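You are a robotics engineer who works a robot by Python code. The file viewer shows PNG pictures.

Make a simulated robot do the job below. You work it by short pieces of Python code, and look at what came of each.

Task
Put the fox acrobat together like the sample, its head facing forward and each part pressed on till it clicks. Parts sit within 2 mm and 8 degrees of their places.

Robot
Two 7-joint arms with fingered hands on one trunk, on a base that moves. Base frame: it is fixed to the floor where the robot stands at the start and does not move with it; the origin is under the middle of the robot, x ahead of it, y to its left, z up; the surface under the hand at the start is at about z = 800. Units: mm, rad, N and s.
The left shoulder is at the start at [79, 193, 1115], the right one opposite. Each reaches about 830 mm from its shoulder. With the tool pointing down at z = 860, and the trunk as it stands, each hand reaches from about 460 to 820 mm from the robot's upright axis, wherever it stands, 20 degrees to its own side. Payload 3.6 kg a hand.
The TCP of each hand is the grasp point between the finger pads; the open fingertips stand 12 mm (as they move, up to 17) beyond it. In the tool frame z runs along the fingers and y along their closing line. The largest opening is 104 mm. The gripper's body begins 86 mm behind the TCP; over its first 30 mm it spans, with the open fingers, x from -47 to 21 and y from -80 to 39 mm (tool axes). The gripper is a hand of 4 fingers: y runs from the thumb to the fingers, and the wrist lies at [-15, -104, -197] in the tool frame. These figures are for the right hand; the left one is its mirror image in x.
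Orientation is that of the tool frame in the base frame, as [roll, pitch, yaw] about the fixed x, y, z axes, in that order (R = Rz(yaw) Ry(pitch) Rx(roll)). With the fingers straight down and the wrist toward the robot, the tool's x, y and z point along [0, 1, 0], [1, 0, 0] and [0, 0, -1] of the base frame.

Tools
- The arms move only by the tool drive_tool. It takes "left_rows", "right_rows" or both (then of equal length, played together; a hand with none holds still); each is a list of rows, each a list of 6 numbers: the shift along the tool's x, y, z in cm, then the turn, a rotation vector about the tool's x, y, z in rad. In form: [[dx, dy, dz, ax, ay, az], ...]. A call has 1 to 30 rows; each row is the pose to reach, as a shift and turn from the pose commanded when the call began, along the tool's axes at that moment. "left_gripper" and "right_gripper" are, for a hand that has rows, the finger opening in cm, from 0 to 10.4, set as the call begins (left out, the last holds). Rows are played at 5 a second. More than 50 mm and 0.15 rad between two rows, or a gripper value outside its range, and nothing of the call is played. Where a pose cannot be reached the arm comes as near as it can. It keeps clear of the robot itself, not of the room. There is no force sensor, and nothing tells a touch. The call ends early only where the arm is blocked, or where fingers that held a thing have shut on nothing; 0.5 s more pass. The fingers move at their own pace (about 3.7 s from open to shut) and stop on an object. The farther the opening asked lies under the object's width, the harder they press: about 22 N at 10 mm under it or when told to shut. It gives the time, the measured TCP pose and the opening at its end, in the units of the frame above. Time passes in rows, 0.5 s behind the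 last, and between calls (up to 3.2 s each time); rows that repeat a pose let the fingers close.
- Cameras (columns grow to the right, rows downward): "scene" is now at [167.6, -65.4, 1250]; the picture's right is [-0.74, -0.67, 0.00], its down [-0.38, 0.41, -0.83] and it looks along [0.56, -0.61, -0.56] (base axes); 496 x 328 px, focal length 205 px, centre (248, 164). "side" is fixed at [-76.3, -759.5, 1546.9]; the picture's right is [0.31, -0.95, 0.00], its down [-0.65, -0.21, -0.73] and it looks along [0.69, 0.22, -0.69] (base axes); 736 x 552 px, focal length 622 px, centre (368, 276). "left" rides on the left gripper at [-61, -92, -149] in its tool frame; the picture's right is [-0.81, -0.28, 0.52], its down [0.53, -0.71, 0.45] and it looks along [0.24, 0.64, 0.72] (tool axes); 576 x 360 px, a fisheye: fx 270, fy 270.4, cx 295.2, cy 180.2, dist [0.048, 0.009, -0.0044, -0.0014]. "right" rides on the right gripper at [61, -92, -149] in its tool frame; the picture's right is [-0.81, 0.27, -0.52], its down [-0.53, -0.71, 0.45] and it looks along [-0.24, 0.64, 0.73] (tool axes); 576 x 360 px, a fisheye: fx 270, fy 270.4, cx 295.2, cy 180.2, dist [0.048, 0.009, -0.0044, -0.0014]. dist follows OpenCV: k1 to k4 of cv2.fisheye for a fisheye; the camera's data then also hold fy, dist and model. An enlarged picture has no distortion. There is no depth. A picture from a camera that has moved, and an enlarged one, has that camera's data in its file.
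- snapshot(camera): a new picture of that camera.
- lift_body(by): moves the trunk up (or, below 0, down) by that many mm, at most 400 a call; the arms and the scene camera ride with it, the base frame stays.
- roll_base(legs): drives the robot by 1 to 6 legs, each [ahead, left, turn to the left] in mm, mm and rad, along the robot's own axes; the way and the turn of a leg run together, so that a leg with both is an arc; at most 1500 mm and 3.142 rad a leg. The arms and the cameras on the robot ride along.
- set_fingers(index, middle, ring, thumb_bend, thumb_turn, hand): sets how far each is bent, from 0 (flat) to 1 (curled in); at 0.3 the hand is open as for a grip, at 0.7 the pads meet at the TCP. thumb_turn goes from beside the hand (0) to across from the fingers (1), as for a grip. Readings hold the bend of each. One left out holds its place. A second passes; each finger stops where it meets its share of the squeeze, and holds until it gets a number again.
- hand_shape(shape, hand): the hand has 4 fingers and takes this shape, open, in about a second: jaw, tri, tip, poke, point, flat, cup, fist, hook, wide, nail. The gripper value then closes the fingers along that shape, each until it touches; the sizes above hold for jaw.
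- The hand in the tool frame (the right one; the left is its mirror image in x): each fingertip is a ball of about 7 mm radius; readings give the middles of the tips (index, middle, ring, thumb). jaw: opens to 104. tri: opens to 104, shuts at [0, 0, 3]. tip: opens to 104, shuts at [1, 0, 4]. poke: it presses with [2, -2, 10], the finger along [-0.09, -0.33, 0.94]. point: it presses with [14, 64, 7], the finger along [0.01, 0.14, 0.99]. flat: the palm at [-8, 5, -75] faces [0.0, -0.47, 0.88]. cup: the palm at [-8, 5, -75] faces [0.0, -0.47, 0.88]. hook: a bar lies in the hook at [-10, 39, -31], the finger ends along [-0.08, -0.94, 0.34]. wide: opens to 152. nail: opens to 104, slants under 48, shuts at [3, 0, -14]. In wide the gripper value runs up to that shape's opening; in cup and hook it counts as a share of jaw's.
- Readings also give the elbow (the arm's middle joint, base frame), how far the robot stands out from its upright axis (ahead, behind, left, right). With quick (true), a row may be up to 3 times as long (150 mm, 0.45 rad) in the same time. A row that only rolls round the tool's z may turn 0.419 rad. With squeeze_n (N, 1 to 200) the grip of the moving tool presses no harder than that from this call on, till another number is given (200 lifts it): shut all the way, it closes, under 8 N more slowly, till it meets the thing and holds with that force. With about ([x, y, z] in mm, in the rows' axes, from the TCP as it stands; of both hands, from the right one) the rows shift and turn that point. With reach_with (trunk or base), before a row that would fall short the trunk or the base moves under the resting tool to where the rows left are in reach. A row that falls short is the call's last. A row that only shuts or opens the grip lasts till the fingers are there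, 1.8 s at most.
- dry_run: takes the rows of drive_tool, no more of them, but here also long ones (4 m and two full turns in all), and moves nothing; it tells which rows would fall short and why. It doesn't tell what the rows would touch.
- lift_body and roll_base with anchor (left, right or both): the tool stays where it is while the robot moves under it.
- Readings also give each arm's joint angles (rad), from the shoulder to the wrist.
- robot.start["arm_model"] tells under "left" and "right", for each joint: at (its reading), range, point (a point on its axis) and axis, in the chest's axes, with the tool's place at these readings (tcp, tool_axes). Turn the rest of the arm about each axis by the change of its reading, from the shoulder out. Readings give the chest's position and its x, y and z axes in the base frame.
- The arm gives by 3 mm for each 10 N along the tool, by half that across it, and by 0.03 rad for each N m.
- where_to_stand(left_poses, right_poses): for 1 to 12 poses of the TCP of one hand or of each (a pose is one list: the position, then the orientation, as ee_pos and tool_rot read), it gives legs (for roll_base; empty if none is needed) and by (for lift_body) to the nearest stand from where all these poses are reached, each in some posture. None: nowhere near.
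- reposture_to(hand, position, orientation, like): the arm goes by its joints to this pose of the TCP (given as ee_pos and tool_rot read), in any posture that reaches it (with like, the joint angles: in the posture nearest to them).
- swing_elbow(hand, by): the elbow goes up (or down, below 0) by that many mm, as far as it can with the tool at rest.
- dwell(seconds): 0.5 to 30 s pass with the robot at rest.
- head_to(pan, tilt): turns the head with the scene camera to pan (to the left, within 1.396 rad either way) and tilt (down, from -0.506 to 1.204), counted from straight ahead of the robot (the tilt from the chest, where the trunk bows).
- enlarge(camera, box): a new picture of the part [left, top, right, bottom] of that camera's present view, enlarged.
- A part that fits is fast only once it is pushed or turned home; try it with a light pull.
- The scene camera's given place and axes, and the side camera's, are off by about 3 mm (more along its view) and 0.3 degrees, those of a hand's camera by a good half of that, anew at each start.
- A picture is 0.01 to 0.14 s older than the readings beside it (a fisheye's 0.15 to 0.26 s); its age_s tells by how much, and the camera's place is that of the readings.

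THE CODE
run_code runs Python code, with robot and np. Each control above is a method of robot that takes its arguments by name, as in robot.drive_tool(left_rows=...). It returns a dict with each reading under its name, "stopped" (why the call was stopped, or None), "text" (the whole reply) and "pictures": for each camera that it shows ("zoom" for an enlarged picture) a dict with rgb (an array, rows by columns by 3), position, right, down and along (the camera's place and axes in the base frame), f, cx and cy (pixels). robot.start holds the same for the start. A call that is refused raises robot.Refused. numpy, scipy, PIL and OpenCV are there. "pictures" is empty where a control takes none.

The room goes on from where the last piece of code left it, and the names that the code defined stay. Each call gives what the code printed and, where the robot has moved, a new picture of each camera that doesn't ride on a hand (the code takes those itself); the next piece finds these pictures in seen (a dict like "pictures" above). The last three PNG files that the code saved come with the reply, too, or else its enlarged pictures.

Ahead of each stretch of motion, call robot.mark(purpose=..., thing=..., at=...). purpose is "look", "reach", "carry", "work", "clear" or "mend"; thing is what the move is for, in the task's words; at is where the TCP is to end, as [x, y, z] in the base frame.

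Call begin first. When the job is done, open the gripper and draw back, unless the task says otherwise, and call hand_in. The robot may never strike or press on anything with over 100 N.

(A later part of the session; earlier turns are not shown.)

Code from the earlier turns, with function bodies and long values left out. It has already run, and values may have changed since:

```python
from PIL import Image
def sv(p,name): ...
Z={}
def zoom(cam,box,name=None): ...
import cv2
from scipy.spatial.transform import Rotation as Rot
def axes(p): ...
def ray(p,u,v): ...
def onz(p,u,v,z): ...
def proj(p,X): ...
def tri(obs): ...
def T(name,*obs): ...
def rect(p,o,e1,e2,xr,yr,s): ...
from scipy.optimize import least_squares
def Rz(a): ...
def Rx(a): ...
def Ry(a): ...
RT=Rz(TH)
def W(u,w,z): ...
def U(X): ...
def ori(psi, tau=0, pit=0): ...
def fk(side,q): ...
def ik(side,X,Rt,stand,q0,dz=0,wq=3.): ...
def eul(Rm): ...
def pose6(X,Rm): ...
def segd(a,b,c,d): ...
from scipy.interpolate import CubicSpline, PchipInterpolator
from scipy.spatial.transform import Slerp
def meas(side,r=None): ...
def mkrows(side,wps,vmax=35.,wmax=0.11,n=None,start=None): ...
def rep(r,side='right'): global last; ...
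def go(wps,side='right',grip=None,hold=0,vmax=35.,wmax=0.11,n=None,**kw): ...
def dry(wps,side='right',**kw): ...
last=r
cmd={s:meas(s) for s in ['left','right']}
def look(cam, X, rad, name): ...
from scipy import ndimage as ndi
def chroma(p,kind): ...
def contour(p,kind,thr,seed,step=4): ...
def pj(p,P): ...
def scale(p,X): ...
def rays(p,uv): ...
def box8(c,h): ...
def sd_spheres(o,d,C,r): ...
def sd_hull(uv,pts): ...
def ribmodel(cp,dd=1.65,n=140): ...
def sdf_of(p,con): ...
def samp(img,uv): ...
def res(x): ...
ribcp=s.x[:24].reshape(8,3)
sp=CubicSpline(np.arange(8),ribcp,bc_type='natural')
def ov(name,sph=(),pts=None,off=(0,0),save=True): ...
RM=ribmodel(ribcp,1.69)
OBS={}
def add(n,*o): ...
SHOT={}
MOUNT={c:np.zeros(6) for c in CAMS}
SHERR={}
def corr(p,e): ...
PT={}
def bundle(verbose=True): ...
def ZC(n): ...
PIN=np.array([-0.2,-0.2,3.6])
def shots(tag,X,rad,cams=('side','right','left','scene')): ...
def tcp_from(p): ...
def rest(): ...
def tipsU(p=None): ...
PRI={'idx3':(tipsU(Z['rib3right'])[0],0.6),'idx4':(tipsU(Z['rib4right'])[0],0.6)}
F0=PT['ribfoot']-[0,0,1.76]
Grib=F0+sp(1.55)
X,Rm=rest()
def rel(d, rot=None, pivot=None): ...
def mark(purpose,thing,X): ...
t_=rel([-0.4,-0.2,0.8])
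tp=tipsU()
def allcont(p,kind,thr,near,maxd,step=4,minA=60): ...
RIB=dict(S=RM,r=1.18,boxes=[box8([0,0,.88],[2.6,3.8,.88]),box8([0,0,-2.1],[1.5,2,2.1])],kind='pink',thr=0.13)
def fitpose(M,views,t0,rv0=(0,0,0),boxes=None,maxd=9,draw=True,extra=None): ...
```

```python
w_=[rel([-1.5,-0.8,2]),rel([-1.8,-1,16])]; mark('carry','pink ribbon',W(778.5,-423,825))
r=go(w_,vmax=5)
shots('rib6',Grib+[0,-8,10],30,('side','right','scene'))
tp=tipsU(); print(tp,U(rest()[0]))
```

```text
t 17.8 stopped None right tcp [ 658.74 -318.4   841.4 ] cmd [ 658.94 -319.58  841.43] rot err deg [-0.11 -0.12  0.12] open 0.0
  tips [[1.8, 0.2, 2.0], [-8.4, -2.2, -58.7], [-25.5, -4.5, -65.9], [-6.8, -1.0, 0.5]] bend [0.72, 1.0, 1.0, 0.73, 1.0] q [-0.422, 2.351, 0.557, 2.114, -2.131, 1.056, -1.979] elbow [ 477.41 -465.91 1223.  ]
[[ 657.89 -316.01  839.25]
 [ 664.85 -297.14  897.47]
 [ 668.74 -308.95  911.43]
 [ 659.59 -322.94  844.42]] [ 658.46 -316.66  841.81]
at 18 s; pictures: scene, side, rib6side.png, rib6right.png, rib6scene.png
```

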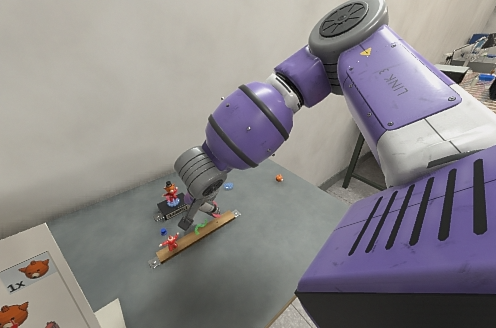

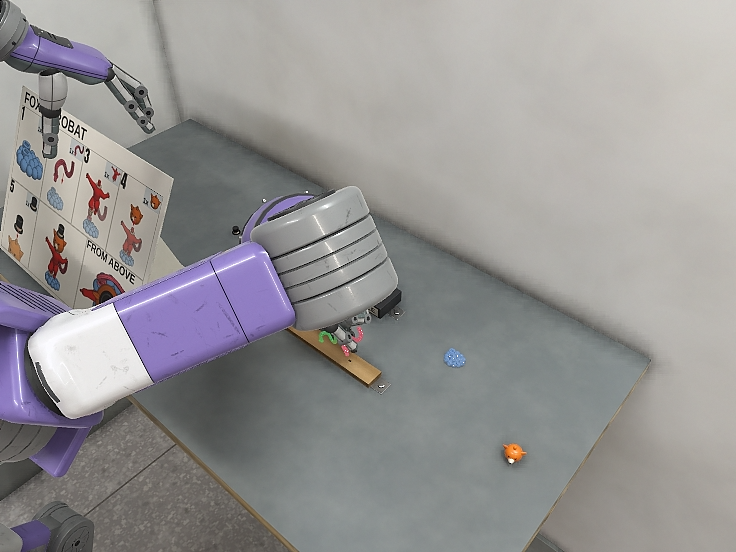

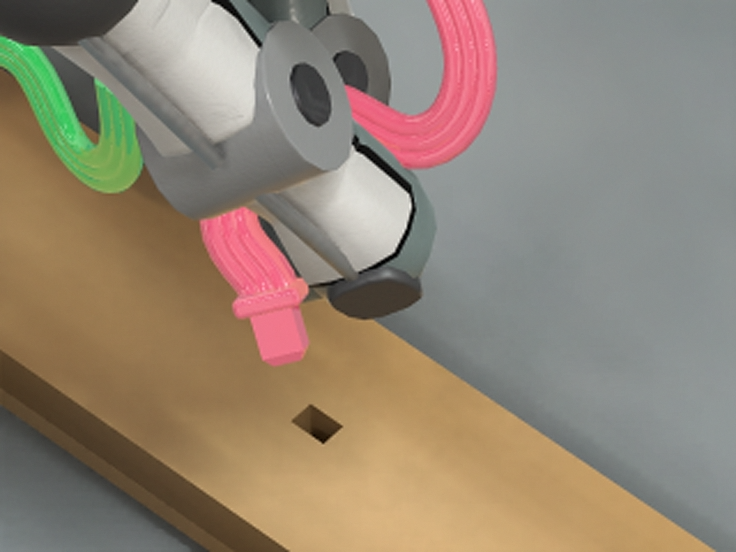

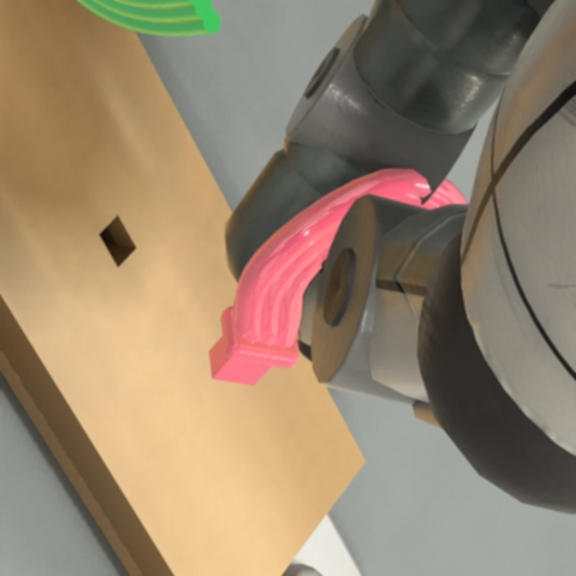

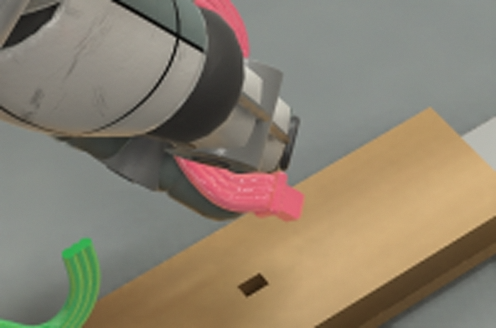

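```python
add('slot',('rib6side',317,423.5),('rib6right',117.5,241),('rib6scene',253,285))
add('slotFL',('rib6side',291,421),('rib6right',98,237)); add('slotBL',('rib6side',310,404),('rib6right',118,215))
add('slotBR',('rib6side',343,426),('rib6right',136,246)); add('slotFR',('rib6side',324,444),('rib6right',118,267))
add('c4',('rib6right',365,461),('rib5right',439,523)); add('c3',('rib6scene',429,107),('rib5scene',444,62))
add('gtip',('rib6scene',77,247),('rib5scene',64,210),('rib4scene',64,203),('rib',101,16),('rib2left',145,384),('rib2right',123,110),('rib_s',73,121),('rib3right',202,31))
bundle()
for n in ['slot','slotFL','slotBL','slotBR','slotFR','ribfoot','gtip']: print(n,PT[n])
shots('rib6b',[655,-325,845],34,('side','right','scene','left'))
for c in ['right','scene']: SHOT['rib6b'+c]=SHOT['rib6'+c]
for v in ['rib6bside','rib6bright','rib6bscene','rib6side','rib6right','rib6scene']: Z['c_'+v]=ZC(v)
def TU(*obs):
    X,e=tri([(Z[n],u,v) for n,u,v in obs]); print(U(X),e); return U(X)
a=TU(('c_rib6side',271,298),('c_rib6right',256,338))
x6=fitpose(RIB,['c_rib6bside','c_rib6bright','c_rib6bscene'],a,(-30,35,0))
```

```text
outlier rib2right c4 [ 3.1  -3.07]
  outlier rib2right gtip [1.47 3.75]
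  outlier rib3side idx3 [-0.59  2.62]
  outlier rib6scene slot [ 2.82 -1.84]
  outlier rib6right c4 [-146.45  169.29]
cost 819.2652606860507 324 {'side': array([-0.25, -0.71, -1.09,  3.57, -1.97, -2.91]), 'scene': array([-1.99, -0.51, -1.8 ,  2.75, -3.79, -0.98]), 'left': array([-0.63, -0.18,  4.66,  0.05, -1.89, -0.21]), 'right': array([-1.2 , -1.02,  1.35,  2.29,  1.21,  1.01])}
slot [ 657.43 -318.9   810.86]
slotFL [ 655.56 -316.72  811.03]
slotBL [ 659.01 -316.6   810.99]
slotBR [ 659.13 -321.34  810.85]
slotFR [ 655.81 -321.48  810.88]
ribfoot [ 658.3  -318.56  811.05]
gtip [ 660.78 -287.38  840.66]
[ 649.47 -320.01  839.71] [0.5 0.5]
pose [ 649.41 -321.1   839.    -35.26   28.59   34.89] rms 0.375 sd [0.05 0.05 0.07 0.22 0.29 0.32]
at 18 s; pictures: ov_c_rib6bside.png, ov_c_rib6bright.png, ov_c_rib6bscene.png
```

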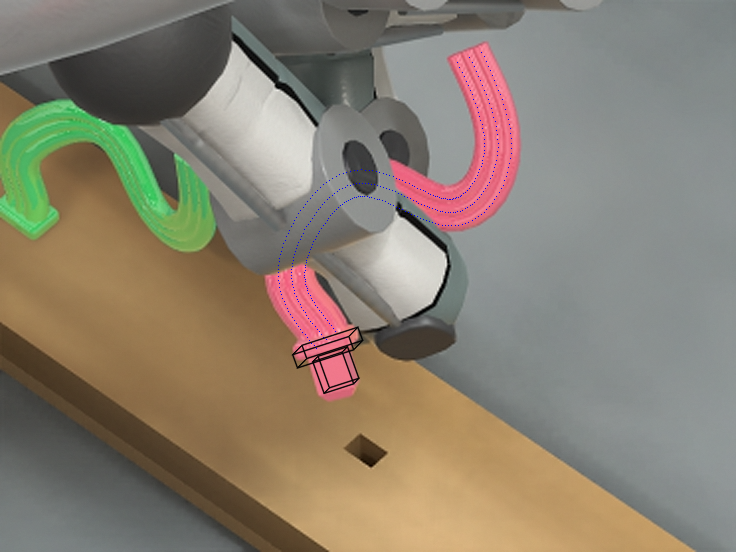

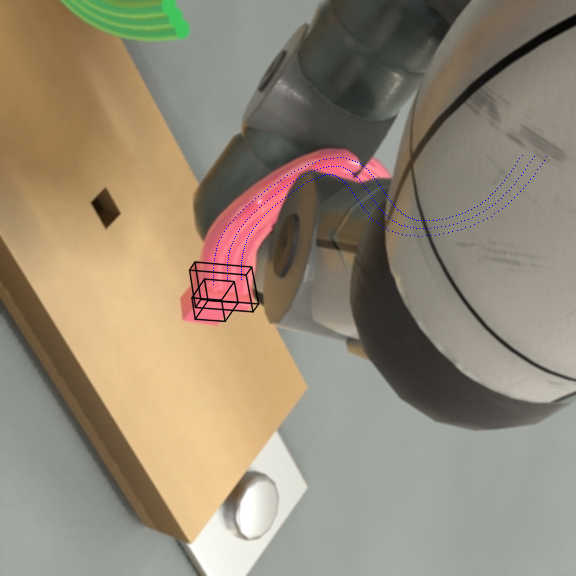

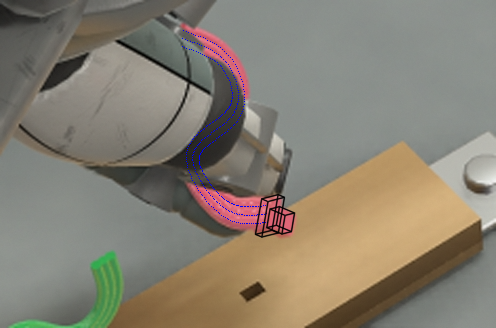

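```python
OBS['c4']=[o for o in OBS['c4'] if o[0] not in('rib6right','rib5right')]
add('c3',('rib6right',365,461),('rib5right',439,523))
add('c4',('rib6bright',190,543)); add('bolt2',('rib6bright',258,504)); add('pl1',('rib6bright',307,488))
del OBS['ribfoot']; del OBS['gtip']
add('c3',('rib4scene',446,57)) if False else None
bundle()
for n in ['slot','slotFL','slotBL','slotBR','slotFR','c3','c4','c2','ribtip','sockB','sockF','idx3','idx4']: print(n,PT[n])
for v in ['rib6bside','rib6bright','rib6bscene','rib6side','rib6right','rib6scene']: Z['c_'+v]=ZC(v)
x6=fitpose(RIB,['c_rib6bside','c_rib6bright','c_rib6bscene'],x6[:3],x6[3:],draw=False)
X,Rm=rest(); Q6=Rot.from_rotvec(np.radians(x6[3:])).as_matrix()
tool=lambda P:(np.asarray(P)@RT.T-X)@Rm
tp=tipsU()
for t in np.arange(0,7.1,.5):
    P=Q6@sp(t)+x6[:3]; print(t,tool(P),np.linalg.norm(P-tp[0]).round(1),np.linalg.norm(P-tp[3]).round(1))
print('tips in ribbon frame',(tp-x6[:3])@Q6); print('tool axes in ribbon frame',(U(Rm.T)@Q6))
print('ribbon axes in tool',Q6.T@RT.T@Rm)
look('right',x6[:3],12,'peg_r'); look('side',x6[:3]+[3,0,0],20,'peg_s'); look('left',x6[:3],25,'peg_l')
```

```text
cost 62.00213553463766 296 {'side': array([-1.05, -0.08,  1.7 ,  4.  , -1.27, -3.48]), 'scene': array([-2.28, -0.37, -0.77,  2.77, -3.36, -1.01]), 'left': array([-1.12, -0.03,  3.41,  0.25, -2.12,  0.23]), 'right': array([-0.72, -2.25,  2.49,  1.42, -0.2 , -0.11])}
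slot [ 658.39 -318.23  809.72]
slotFL [ 656.57 -315.9   809.83]
slotBL [ 660.02 -315.78  809.76]
slotBR [ 660.14 -320.51  809.62]
slotFR [ 656.83 -320.65  809.66]
c3 [ 673.03 -368.3   810.2 ]
c4 [ 642.96 -368.23  810.01]
c2 [ 672.74 -158.57  809.82]
ribtip [ 660.64 -347.48  840.88]
sockB [ 776.27 -423.89  809.4 ]
sockF [ 767.57 -428.61  809.46]
idx3 [ 673.49 -319.79  847.76]
idx4 [ 674.36 -314.84  817.28]
pose [ 650.12 -320.48  838.15  -36.94   29.76   31.09] rms 0.397 sd [0.06 0.05 0.07 0.24 0.34 0.36]
0.0 [ 1.16 -7.33  4.09] 7.8 10.8
0.5 [ 3.48 -6.4   0.71] 6.9 11.6
1.0 [ 4.92 -4.95 -2.51] 7.5 12.7
1.5 [ 4.83 -2.61 -5.43] 8.5 13.2
2.0 [ 3.45  0.31 -7.97] 10.1 13.4
2.5 [ 1.2   3.27 -9.93] 12.3 13.8
3.0 [ -1.76   5.43 -10.58] 14.1 13.8
3.5 [-5.3   6.16 -9.44] 14.7 12.3
4.0 [-9.03  5.92 -7.51] 15.5 10.8
4.5 [-12.62   5.45  -6.13] 17.4 10.9
5.0 [-16.17   5.52  -6.38] 20.5 13.3
5.5 [-19.56   6.64  -8.98] 24.9 17.6
6.0 [-21.62   8.31 -13.35] 29.2 22.3
6.5 [-21.38   9.92 -18.68] 32.5 26.4
7.0 [-19.74  11.42 -24.45] 35.9 30.7
tips in ribbon frame [[  6.45  -2.2    5.93]
 [-17.58 -17.91  60.43]
 [-26.66 -34.03  63.1 ]
 [  2.51 -10.05   5.26]]
tool axes in ribbon frame [[ 0.28  0.94  0.21]
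 [ 0.91 -0.33  0.26]
 [ 0.31  0.11 -0.94]]
ribbon axes in tool [[ 0.28  0.91  0.31]
 [ 0.94 -0.33  0.11]
 [ 0.21  0.26 -0.94]]
at 18 s; pictures: peg_r.png, peg_s.png, peg_l.png
```

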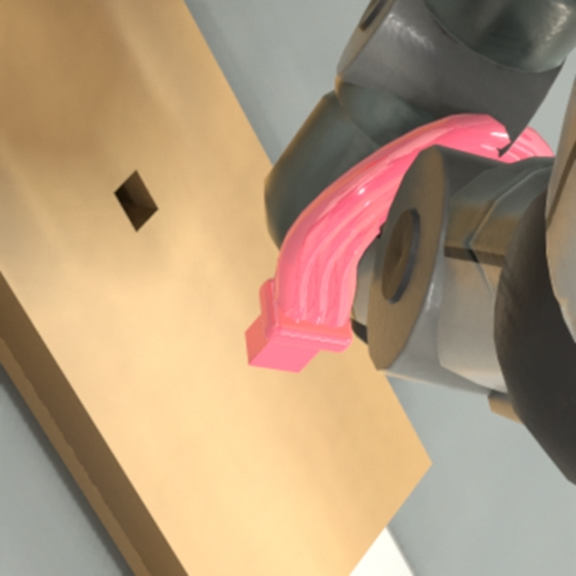

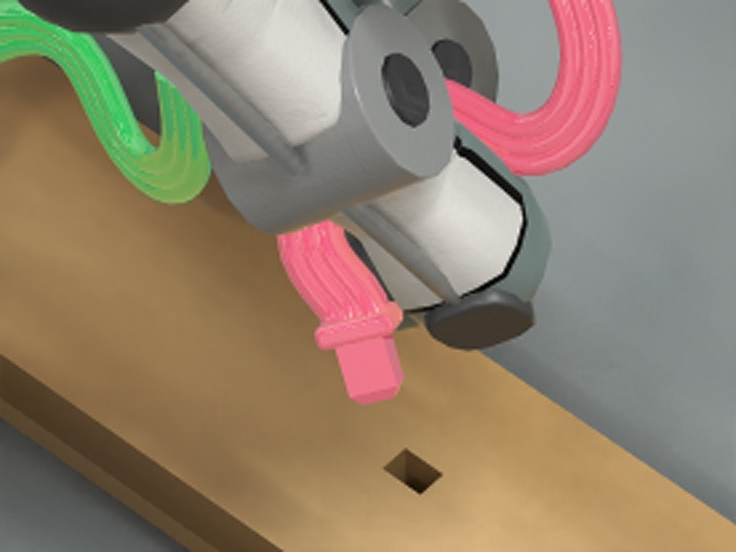

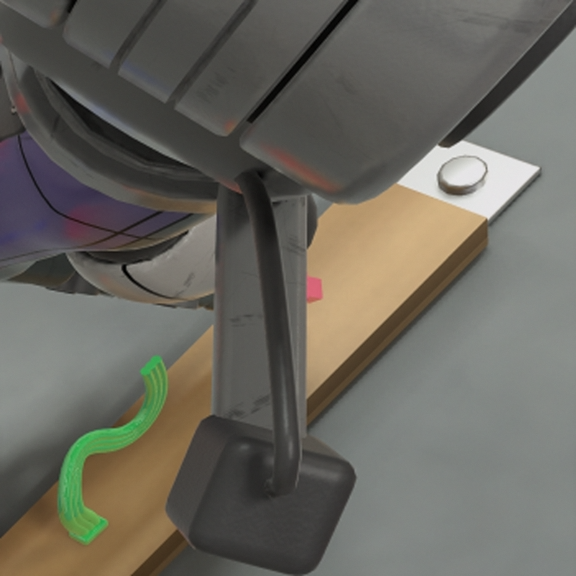

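```python
SHOT['peg_r']=SHOT['rib6right']; SHOT['peg_s']=('side','fix')
for v in list(SHOT): Z['c_'+v]=ZC(v)
def pegpts(L,a=1.5,b=2.0,ch=1.0,ci=0.5):
    return np.vstack([box8([0,0,-(L-ch)/2],[a,b,(L-ch)/2]),box8([0,0,-L+ch/2],[a-ci,b-ci,ch/2])])
def flpts(h,a=2.7,b=3.85,c=0.3):
    return np.vstack([box8([0,0,h/2],[a-c,b-c,h/2]),box8([0,0,h/2],[a,b-c,h/2-c]),box8([0,0,h/2],[a-c,b,h/2-c])])
def tf(x,P): return np.asarray(P,float)@Rot.from_rotvec(np.radians(x[3:6])).as_matrix().T+x[:3]
VA=['c_'+v for v in ['rib','rib_s','rib2left','rib2right','rib2scene']]; VA2=['c_rib3right','c_rib4right']
VC=['c_peg_r','c_peg_s','c_rib6bside','c_rib6bscene']
xa0=np.r_[PT['slot']+[0,0,.2],2,1,0]
CC={}
for v in VA+VA2: CC[v]=allcont(Z[v],'pink',0.13,pj(Z[v],tf(xa0,RM)),9*scale(Z[v],F0),step=5)
for v in VC: CC[v]=allcont(Z[v],'pink',0.13,pj(Z[v],tf(x6,RM)),12*scale(Z[v],F0),step=5)
def masksdf(p,kind,thr):
    m=ndi.binary_fill_holes(ndi.gaussian_filter(chroma(p,kind),1)>thr)
    return ndi.gaussian_filter(ndi.distance_transform_edt(~m)-ndi.distance_transform_edt(m),1)
SD={v:masksdf(Z[v],'pink',0.13) for v in CC}; VV=VA+VA2+VC
def res(x):
    cp=x[:24].reshape(8,3); r_,h,L,pa,pb=x[24:29]; xa=x[29:35]; xc=x[35:41]; S=ribmodel(cp,1.69,100); out=[]
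    for i,v in enumerate(VV):
        p=Z[v]; xx=xc if v in VC else xa; sc=scale(p,xx[:3]); off=x[41+2*i:43+2*i]*sc; uv=CC[v]+off; o,d=rays(p,uv)
        H=[flpts(h)]+([pegpts(L,pa,pb)] if v in VC else [])
        sd=sd_spheres(o,d,tf(xx,S),r_)
        for b in H: sd=np.minimum(sd,sd_hull(uv,pj(p,tf(xx,b)))/sc)
        if v in VA:
            out.append(sd); out.append(np.maximum(0,samp(SD[v],pj(p,tf(xx,S[::4]))-off)/sc+r_))
        else: out.append(np.where(sd>0,sd,-.35*np.sqrt(1-np.exp(-(sd/.35)**2))))
        if v not in('c_rib6bscene','c_rib4right'): out.append(1.5*np.maximum(0,samp(SD[v],pj(p,tf(xx,np.vstack(H)))-off)/sc))
    return np.r_[np.concatenate(out),0.05*(cp-ribcp).ravel(),2*(cp[0]-[0,0,2]),np.array([10,1,1,3,3])*(x[24:29]-[1.15,2,5,1.5,2]),0.6*x[41:],0.5*(xa[:3]-xa0[:3]),0.05*xa[3:]]
s=least_squares(res,np.r_[ribcp.ravel(),1.18,2,5,1.5,2,xa0,x6,np.zeros(2*len(VV))],max_nfev=25)
x=s.x; print(x[:24].reshape(8,3),x[24:29],'\nrack',x[29:35],'\nhand',x[35:41],'\n',x[41:].reshape(-1,2),np.std(s.fun))
ribcp2=x[:24].reshape(8,3); RM=ribmodel(ribcp2,1.69); sp=CubicSpline(np.arange(8),ribcp2,bc_type='natural'); x6=x[35:41].copy()
RIB=dict(S=RM,r=x[24],boxes=[flpts(x[25]),pegpts(*x[26:29])],kind='pink',thr=0.13); PEGL=x[26]
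def drawM(M,xx,v,off=(0,0),save=True):
    im=ov(v,pts=tf(xx,M['S']),save=False,off=off)
    for b in M['boxes']:
        for q in (pj(Z[v],tf(xx,b))-off).reshape(-1,8,2)[:2]:
            for i in range(8):
                for k in (1,2,4):
                    if not i&k: cv2.line(im,tuple((q[i]*16-8).astype(int)),tuple((q[i|k]*16-8).astype(int)),(0,0,0),1,cv2.LINE_AA,4)
    if save: Image.fromarray(im).save('ov_'+v+'.png')
    return im
for v in ['c_peg_r','c_peg_s','c_rib3right']:
    i=VV.index(v); drawM(RIB,x6 if v in VC else x[29:35],v,x[41+2*i:43+2*i]*scale(Z[v],x6[:3]))
```

```text
[[  0.33  -0.41   2.1 ]
 [  1.32   2.66   8.84]
 [  3.92  -0.65  15.66]
 [  5.92  -7.46  19.  ]
 [  5.09 -14.29  15.24]
 [  3.05 -20.9   13.1 ]
 [  1.64 -26.95  19.69]
 [  1.42 -26.46  31.3 ]] [1.22 1.   6.21 1.57 2.25] 
rack [ 658.6  -318.58  810.19    5.      0.14    2.21] 
hand [ 649.92 -319.78  839.16  -28.95   29.64   35.74] 
 [[ 0.32  0.24]
 [-0.17  0.16]
 [-0.11 -0.07]
 [ 0.53  0.45]
 [-0.27  0.13]
 [-0.33 -0.35]
 [-0.03 -0.5 ]
 [ 0.51  0.65]
 [-0.26 -0.15]
 [-0.24 -0.15]
 [-0.38  0.36]] 0.19737527197931895
at 18 s; pictures: ov_c_peg_r.png, ov_c_peg_s.png, ov_c_rib3right.png
```

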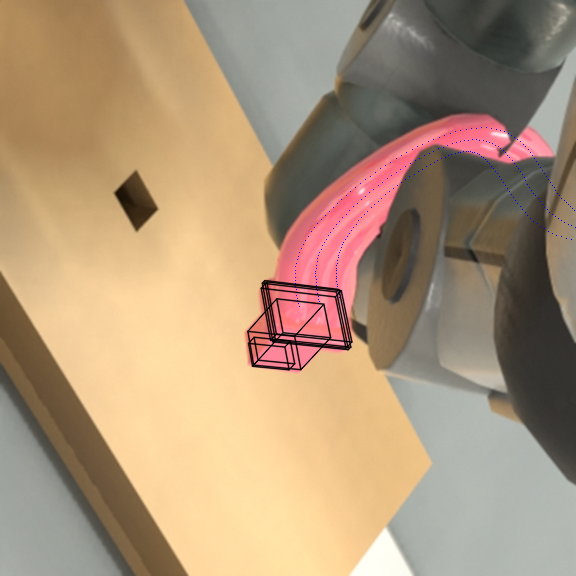

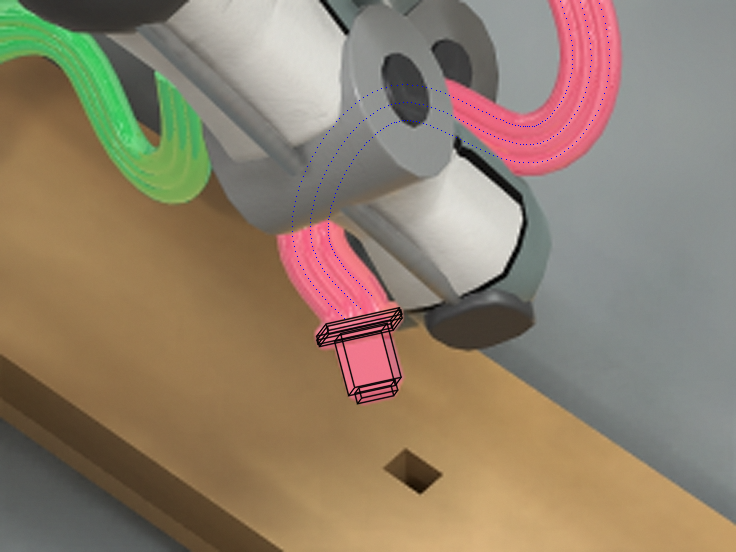

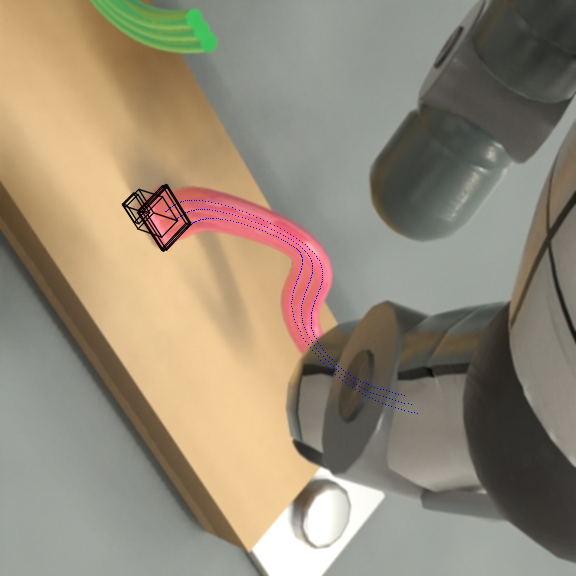

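```python
def QR(x): return Rot.from_rotvec(np.radians(x[3:6])).as_matrix()
def to_pose(xnow,pt_local,pt_target,Qt=np.eye(3)):
    # hand target that brings the held part's point to pt_target with part orientation Qt
    piv=tf(xnow,pt_local); rot=np.degrees(Rot.from_matrix(Qt@QR(xnow).T).as_rotvec())
    return rel(np.array(pt_target)-piv,rot,piv)
TIP=np.array([0,0,-PEGL]); Qup=Rot.from_rotvec(np.radians([0,0,1.5])).as_matrix()
X6,R6=rest(); inhand6=(R6.T@(W(*x6[:3])-X6),R6.T@RT@QR(x6))
t_=to_pose(x6,TIP,PT['sockB']+[0,0,11],Qup); print(U(t_[0]),U(t_[1].T))
mid=((t_[0]+cmd['right'][0])/2+[0,0,12],Slerp([0,1],Rot.from_matrix([cmd['right'][1],t_[1]]))(0.55).as_matrix())
rows=mkrows('right',[mid,t_],vmax=16,wmax=0.09); tx=robot.dry_run(right_rows=rows)['text']; print(len(rows),tx)
assert 'every row is in reach' in tx
mark('carry','pink ribbon',t_[0]-[0,0,16])
r=go([mid,t_],vmax=16,wmax=0.09)
shots('rib7',PT['sockB']+[0,-6,12],32,('left','side','right','scene'))
```

```text
[ 782.52 -430.8   832.57] [[ 0.36  0.93  0.1 ]
 [ 0.9  -0.37  0.24]
 [ 0.25  0.   -0.97]]
16 every row is in reach
right fingertips at the last pose, as now bent (base frame): [[560.0, -696.0, 831.0], [536.0, -696.0, 888.0], [522.0, -706.0, 893.0], [552.0, -701.0, 832.0]]
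t 21.3 stopped None right tcp [ 783.1 -430.3  833.1] cmd [ 782.52 -430.8   832.57] rot err deg [-0.11 -0.21  0.08] open 0.0
  tips [[1.8, 0.2, 2.0], [-8.4, -2.2, -58.7], [-25.5, -4.5, -65.9], [-6.8, -1.0, 0.5]] bend [0.72, 1.0, 1.0, 0.73, 1.0] q [-0.644, 1.991, 0.688, 1.784, -2.655, 0.792, -1.29] elbow [ 427.39 -544.03 1147.8 ]
at 21 s; pictures: scene, side, rib7side.png, rib7right.png, rib7scene.png
```

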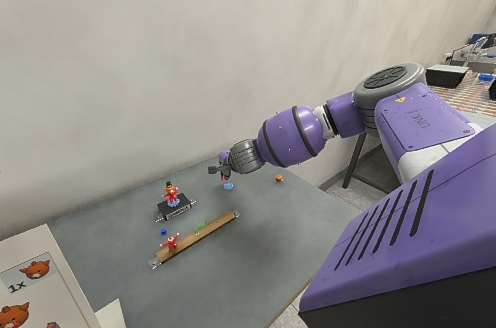

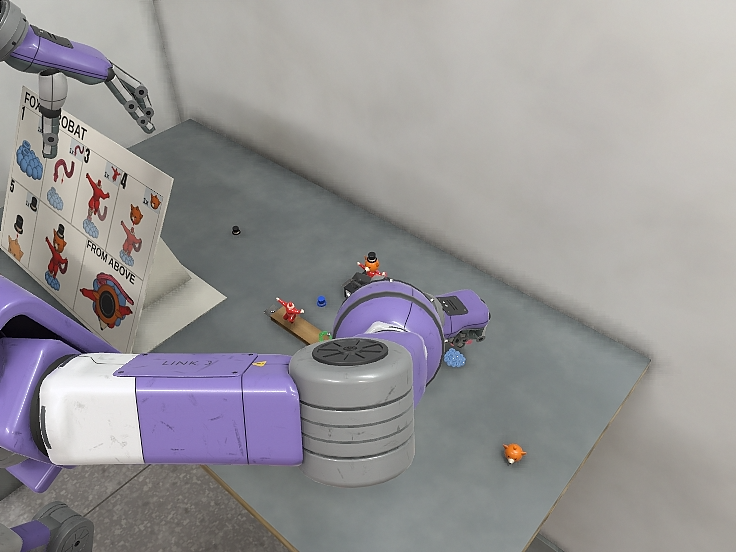

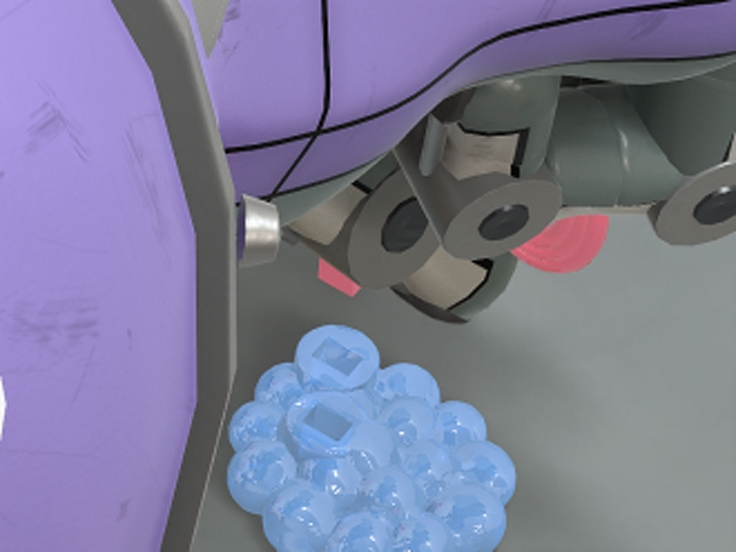

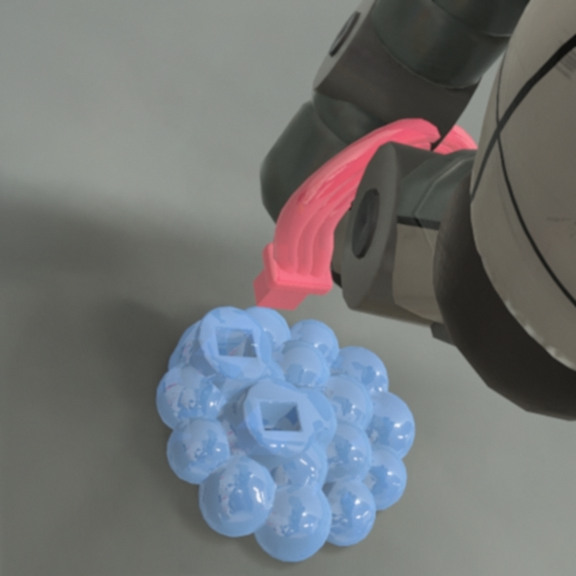

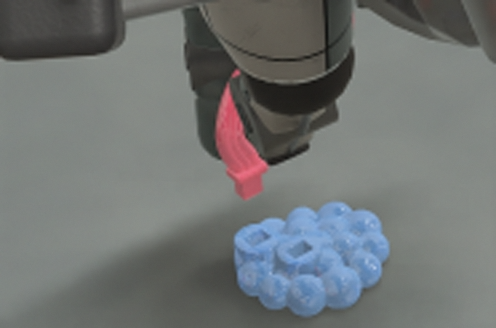

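```python
look('right',PT['sockB']+[-3,-2,3],12,'sk_r'); SHOT['sk_r']=SHOT['rib7right']
look('side',PT['sockB']+[-3,-2,5],13,'sk_s'); SHOT['sk_s']=('side','fix')
sv(Z['rib7left'],'l.png')
```

```text
at 21 s; pictures: sk_r.png, sk_s.png, l.png
```

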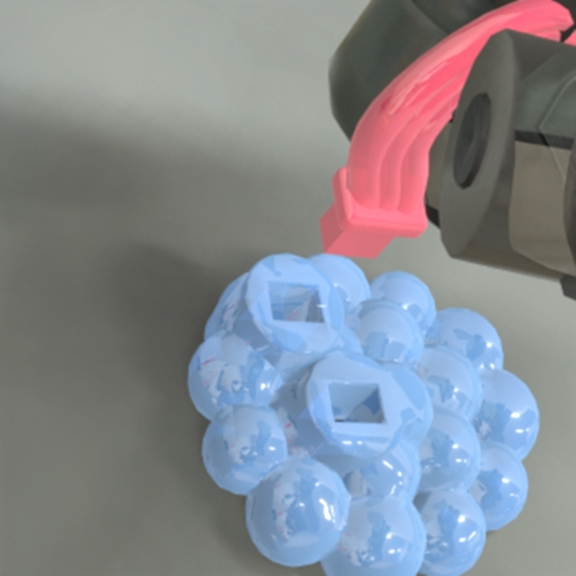

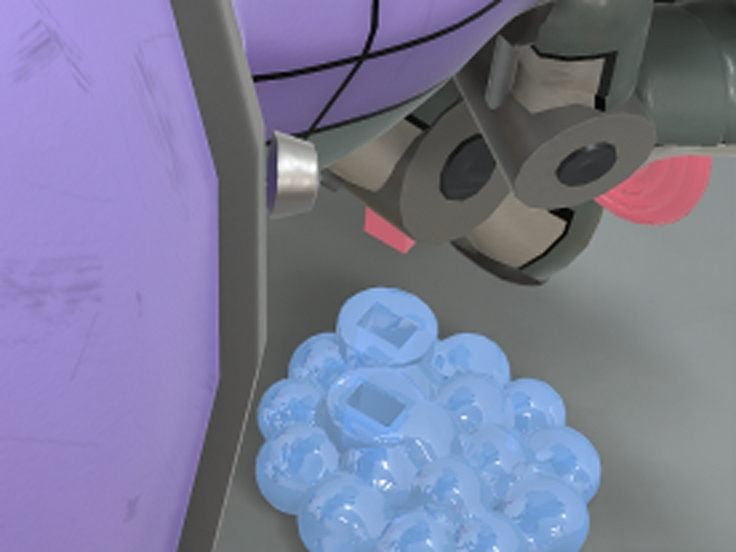

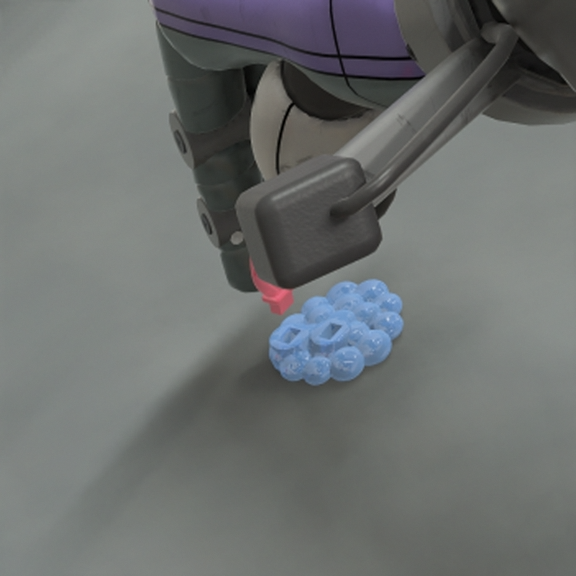

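```python
add('sockB',('sk_r',295.7,301.8),('sk_s',387.5,326.3),('rib7scene',257,237),('rib7left',290,336))
add('sockF',('sk_r',357.2,403.2),('sk_s',374.7,404.3),('rib7scene',299,249),('rib7left',331,331))
for n,a,b in [('bBL',(268,281),(379,303)),('bBR',(319,287),(419,327)),('bFR',(324,322),(396,350)),('bFL',(272,317),(356,325)),('fBL',(329,382),(366,381)),('fBR',(380,386),(406,405)),('fFR',(386,424),(384,428)),('fFL',(334,421),(343,403))]:
    add(n,('sk_r',*a),('sk_s',*b))
bundle()
for v in list(SHOT): Z['c_'+v]=ZC(v)
for n in ['sockB','sockF','bBL','bBR','bFR','bFL','fBL','fBR','fFR','fFL']: print(n,PT[n])
BS={}
for n,a,b,rp in [('A',(286,224),(189,398),32),('B',(262,258),(199,451),32),('C',(267,302),(238,497),39),('D',(303,341),(293,522),39),('E',(355,366),(343,513),33),('F',(413,364),(374,476),32),('G',(452,343),(378,428),37),('H',(467,297),(358,376),31),('I',(444,259),(313,346),27),('J',(399,226),(263,335),28),('a',(398,254),(303,366),27),('b',(415,295),(344,402),29),('c',(381,318),(340,450),30)]:
    X,e=tri([(Z['c_base'],*a),(Z['c_rib7right'],*b)]); X=U(X); BS[n]=np.r_[X-PT['sockB'],rp/scale(Z['c_rib7right'],X)]; print(n,BS[n],e[0].round(2))
X7,R7=rest(); x7p=np.r_[U(X7+R7@inhand6[0]),np.degrees(Rot.from_matrix(RT.T@R7@inhand6[1]).as_rotvec())]; print('predicted',x7p)
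def fit2(M,views,x0,vis=(),maxd=9,prior=None):
    x=np.array(x0,float); t0=x[:3].copy()
    C={v:allcont(Z[v],M['kind'],M['thr'],pj(Z[v],tf(x,np.vstack([M['S']]+M['boxes']))),maxd*scale(Z[v],t0),step=3) for v in views}
    D={v:masksdf(Z[v],M['kind'],M['thr']) for v in vis}
    def f(x,cs):
        out=[]
        for v in views:
            if len(C[v])==0: continue
            p=Z[v]; o,d=rays(p,C[v]); sd=sd_spheres(o,d,tf(x,M['S']),M['r']); sc=scale(p,t0)
            for b in M['boxes']: sd=np.minimum(sd,sd_hull(C[v],pj(p,tf(x,b)))/sc)
            out.append(np.where(sd>0,sd,-cs*np.sqrt(1-np.exp(-(sd/cs)**2))))
            if v in vis: out.append(2*np.maximum(0,samp(D[v],pj(p,tf(x,np.vstack(M['boxes']))))/sc))
        if prior is not None: out.append((x-x0)*prior)
        return np.concatenate(out)
    for cs in (1.0,0.5,0.3): s=least_squares(f,x,args=(cs,)); x=s.x
    print('pose',x,'rms',np.std(s.fun).round(3)); return x
x7=fit2(RIB,['c_rib7right','c_sk_r','c_sk_s','c_rib7scene','c_rib7left'],x7p,vis=['c_sk_r','c_rib7left'])
print('tip-socket',tf(x7,TIP)-PT['sockB'])
for v in ['c_sk_r','c_sk_s','c_rib7scene']: drawM(RIB,x7,v)
```

```text
cost 74.13088613791086 362 {'side': array([-1.65,  0.46, -0.71,  4.18, -0.5 , -3.15]), 'scene': array([-2.43,  0.56, -1.67,  4.58, -1.24, -0.36]), 'left': array([-0.84, -0.04,  2.57,  0.53, -1.48,  0.32]), 'right': array([-1.28, -1.7 ,  1.64,  0.8 ,  0.71, -0.24])}
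sockB [ 775.24 -425.06  810.09]
sockF [ 766.38 -429.75  810.14]
bBL [ 777.12 -422.72  809.91]
bBR [ 776.87 -427.52  810.28]
bFR [ 773.38 -427.47  810.3 ]
bFL [ 773.59 -422.63  809.95]
fBL [ 768.16 -427.41  809.96]
fBR [ 767.98 -432.16  810.34]
fFR [ 764.5  -432.17  810.29]
fFL [ 764.59 -427.32  810.01]
A [-4.32  3.84 -5.65  3.76] 0.19
B [-10.55   3.07  -6.01   3.69] 0.21
C [-15.66  -1.39  -6.28   4.46] 0.15
D [-17.97  -8.33  -6.4    4.5 ] 0.36
E [-16.63 -15.39  -6.67   3.9 ] 0.21
F [-11.79 -20.69  -6.61   3.9 ] 0.27
G [ -5.72 -22.48  -6.57   4.62] 0.1
H [  0.58 -20.2   -5.41   3.92] 0.21
I [  4.16 -14.42  -5.74   3.42] 0.09
J [ 4.72 -7.2  -5.46  3.49] 0.06
a [ -0.63 -10.63  -3.04   3.3 ] 0.18
b [ -4.61 -15.89  -3.33   3.55] 0.06
c [-10.3  -14.59  -3.84   3.59] 0.18
predicted [ 776.41 -425.29  827.86    0.39   -0.04    1.67]
pose [ 771.88 -420.87  830.73    7.      3.18   10.12] rms 0.89
tip-socket [-3.77  4.92 14.49]
at 21 s; pictures: ov_c_sk_r.png, ov_c_sk_s.png, ov_c_rib7scene.png
```

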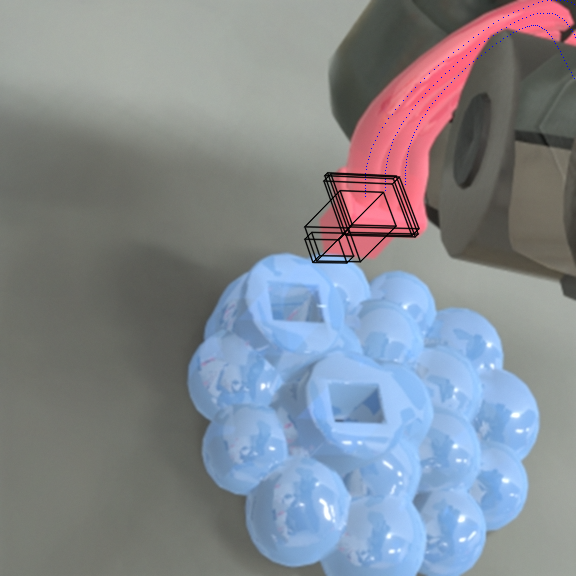

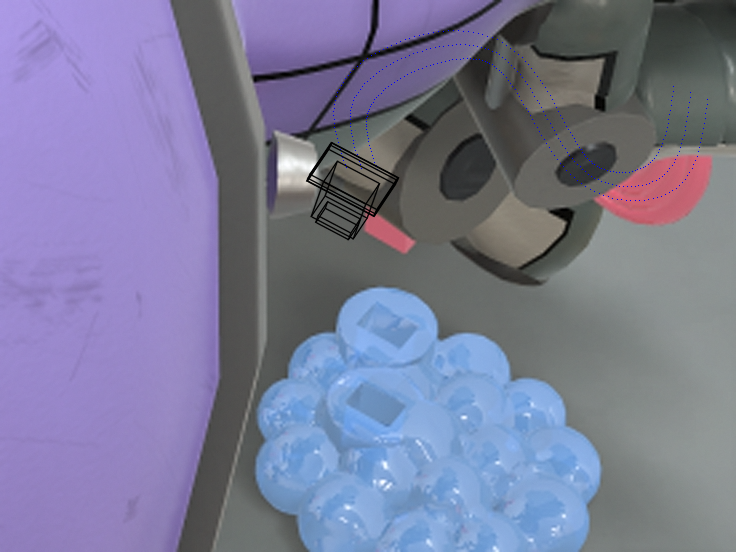

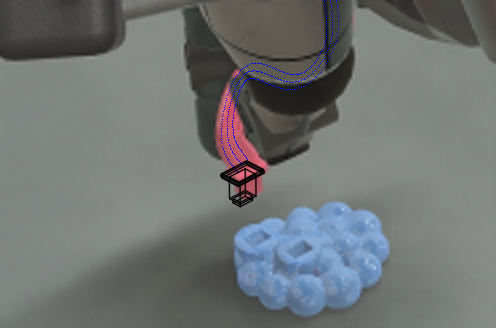

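```python
def chroma(p,kind):
    a=np.asarray(p['rgb']).astype(float); R_,G,B=a[...,0],a[...,1],a[...,2]; s=R_+G+B+20
    if kind=='pink': return np.minimum((R_+B-2*G)/s,1.5*(R_-B)/s)
    if kind=='red': return np.minimum((R_+B-2*G)/s,(R_-B)/s)
    return {'orange':(R_-B)/s,'blue':np.minimum((B-R_)/s,3*(G-R_)/s),'dark':-s/765}[kind]
x7=fit2(RIB,['c_rib7right','c_sk_r','c_sk_s','c_rib7scene','c_rib7left'],x7p,vis=['c_sk_r','c_rib7left'],maxd=5)
print('tip-socket',tf(x7,TIP)-PT['sockB'])
for v in ['c_sk_r','c_sk_s','c_rib7scene']: drawM(RIB,x7,v)
for v,c in [('c_sk_r',[(268,281),(319,287),(324,322),(272,317),(329,382),(380,386),(386,424),(334,421)]),('c_sk_s',[(379,303),(419,327),(396,350),(356,325),(366,381),(406,405),(384,428),(343,403)])]:
    P=np.array([U(onz(Z[v],*q,810.1)) for q in c]); e=(P[0]-P[1]+P[3]-P[2]+P[4]-P[5]+P[7]-P[6])/4; g=(P[0]-P[3]+P[1]-P[2]+P[4]-P[7]+P[5]-P[6])/4
    print(v,e,g,np.degrees(np.arctan2(-e[0],e[1])),np.degrees(np.arctan2(g[1],g[0])))
print('tips in ribbon frame',(tipsU()-x7[:3])@QR(x7))
```

```text
pose [ 774.93 -423.69  826.74    2.65    0.31    9.62] rms 0.613
tip-socket [-0.36  1.65 10.44]
c_sk_r [-0.04  5.02  0.  ] [ 3.43 -0.01  0.  ] 0.4438254020111463 -0.23993603768051294
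c_sk_s [-0.02  4.67  0.  ] [ 3.72 -0.04  0.  ] 0.290098922956593 -0.6657509983448073
tips in ribbon frame [[  7.79  -5.12   5.99]
 [-14.88  -7.53  63.22]
 [-27.22 -20.52  68.56]
 [  2.09 -11.81   6.63]]
at 21 s; pictures: ov_c_sk_r.png, ov_c_sk_s.png, ov_c_rib7scene.png
```

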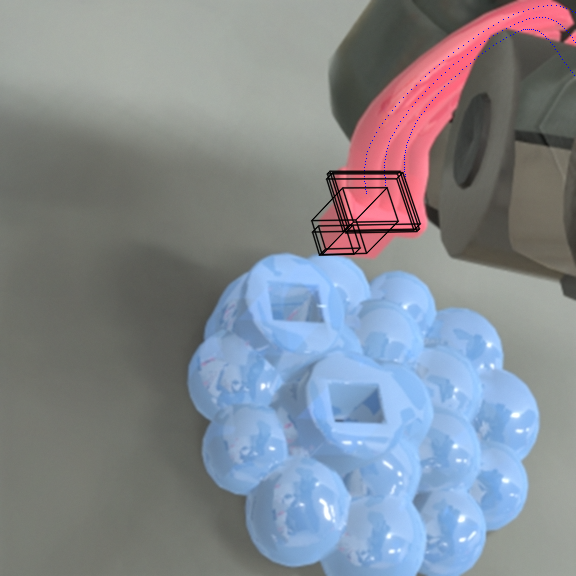

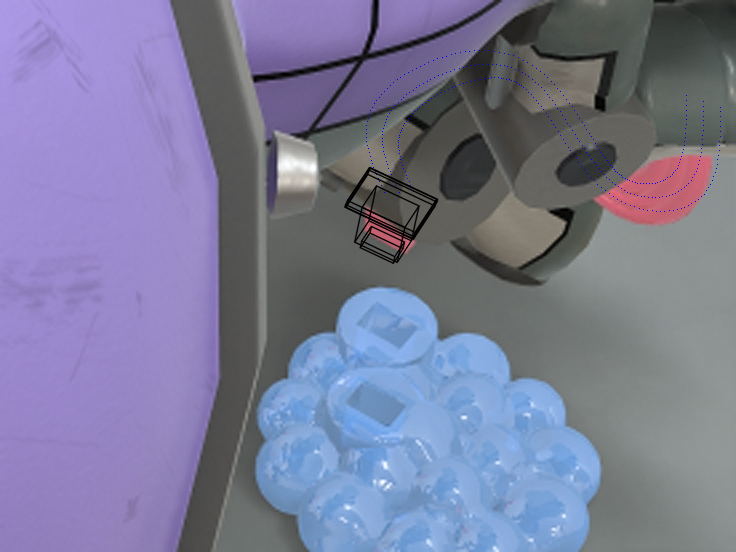

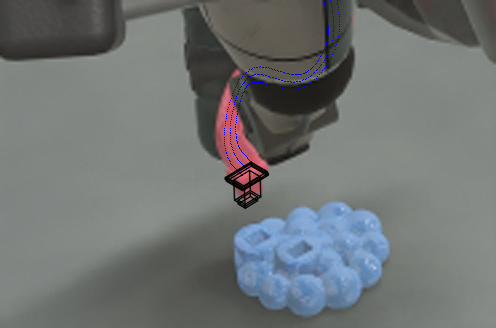

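```python
def mosaic(ims,name,h=480):
    Image.fromarray(np.hstack([cv2.resize(i,(int(i.shape[1]*h/i.shape[0]),h),interpolation=cv2.INTER_CUBIC) for i in ims])).save(name)
def sub(name,X,rad,size=480):
    # virtual camera looking straight at X, upright, from an existing enlarged picture
    p=Z[name]; o=np.array(p['position']); d=W(*X)-o; D=np.linalg.norm(d); d/=D; rt=np.cross(d,[0,0,1]); rt/=np.linalg.norm(rt); dn=np.cross(d,rt)
    q=dict(position=o,right=rt,down=dn,along=d,f=size/2*D/rad,cx=size/2,cy=size/2)
    g=np.arange(size)+.5; uu,vv=np.meshgrid(g,g); P=o+D*(d+((uu-size/2)/q['f'])[...,None]*rt+((vv-size/2)/q['f'])[...,None]*dn)
    uv=proj(p,P.reshape(-1,3)).reshape(size,size,2).astype(np.float32)
    q['rgb']=cv2.remap(np.asarray(p['rgb']).astype(np.uint8),uv[...,0]-.5,uv[...,1]-.5,cv2.INTER_CUBIC); Z['v_'+name]=q; return 'v_'+name
ims=[]
for v in ['c_sk_r','c_sk_s','c_rib7scene','c_rib7left']:
    n=sub(v,PT['sockB']+[0,0,10],14); im=drawM(RIB,x7p,n,save=False)
    for q in allcont(Z[n],'pink',0.13,pj(Z[n],tf(x7p,RM)),400): cv2.circle(im,tuple(q.astype(int)),1,(255,255,0),-1)
    ims.append(im)
mosaic(ims[:2],'m1.png'); mosaic(ims[2:],'m2.png')
```

```text
at 21 s; pictures: m1.png, m2.png
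```

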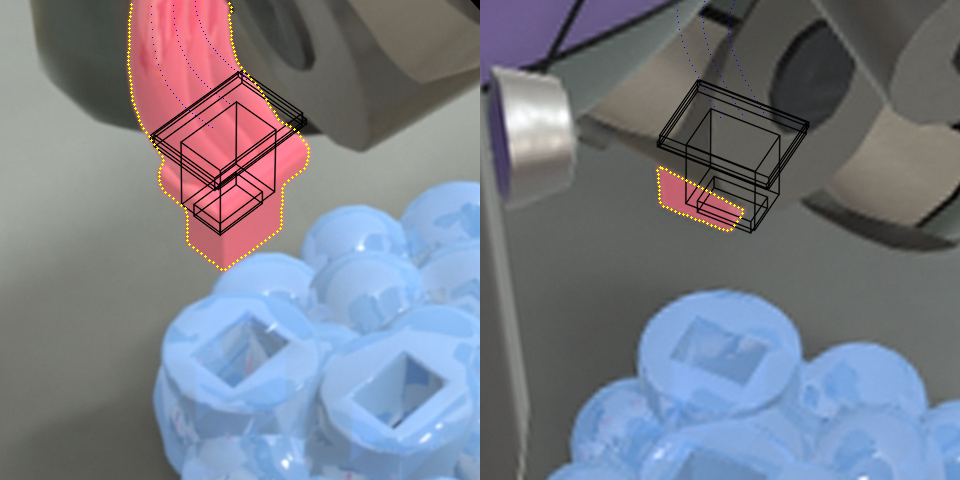

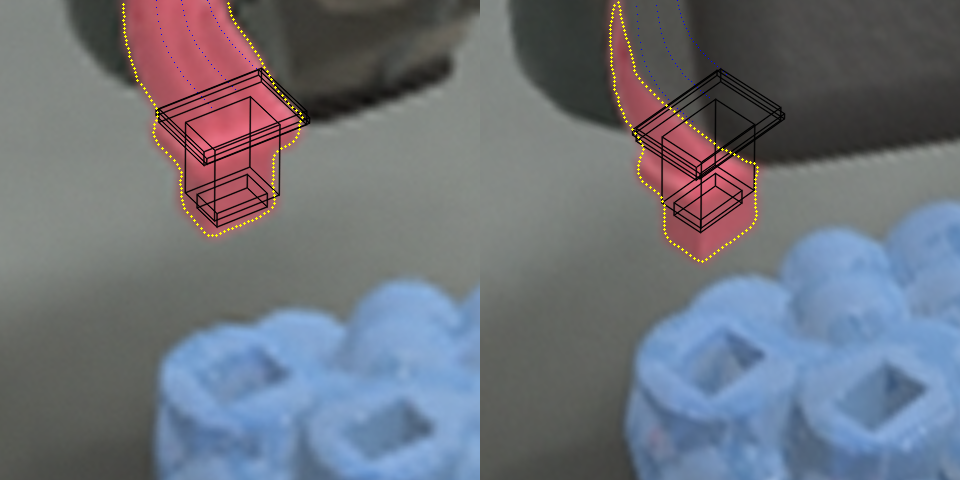

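```python
print(U(rest()[0]))
r=robot.dwell(seconds=0.5); rep(r); print(U(rest()[0]))
shots('rib8',PT['sockB']+[-2,-6,9],26,('left','side','right','scene'))
ims=[]
for c in ['right','side','scene','left']:
    Z['c_rib8'+c]=corr(Z['rib8'+c],MOUNT[c]+SHERR.get('rib7'+c,0))
    n=sub('c_rib8'+c,PT['sockB']+[0,0,10],14); im=drawM(RIB,x7p,n,save=False)
    for q in pj(Z[n],[PT[k] for k in ['bBL','bBR','bFR','bFL','fBL','fBR','fFR','fFL']]): cv2.circle(im,tuple(q.astype(int)),2,(255,255,0),-1)
    ims.append(im)
mosaic(ims[:2],'m1.png'); mosaic(ims[2:],'m2.png')
```

```text
[ 782.19 -429.31  834.18]
t 21.8 stopped None right tcp [ 783.1 -430.3  833.1] cmd [ 782.52 -430.8   832.57] rot err deg [-0.11 -0.21  0.19] open 0.0
  tips [[1.8, 0.2, 2.0], [-8.4, -2.2, -58.7], [-25.5, -4.5, -65.9], [-6.8, -1.0, 0.5]] bend [0.72, 1.0, 1.0, 0.73, 1.0] q [-0.644, 1.993, 0.688, 1.784, -2.656, 0.794, -1.29] elbow [ 427.39 -544.03 1147.8 ]
[ 782.09 -429.27  834.21]
at 22 s; pictures: scene, side, rib8scene.png, m1.png, m2.png
```

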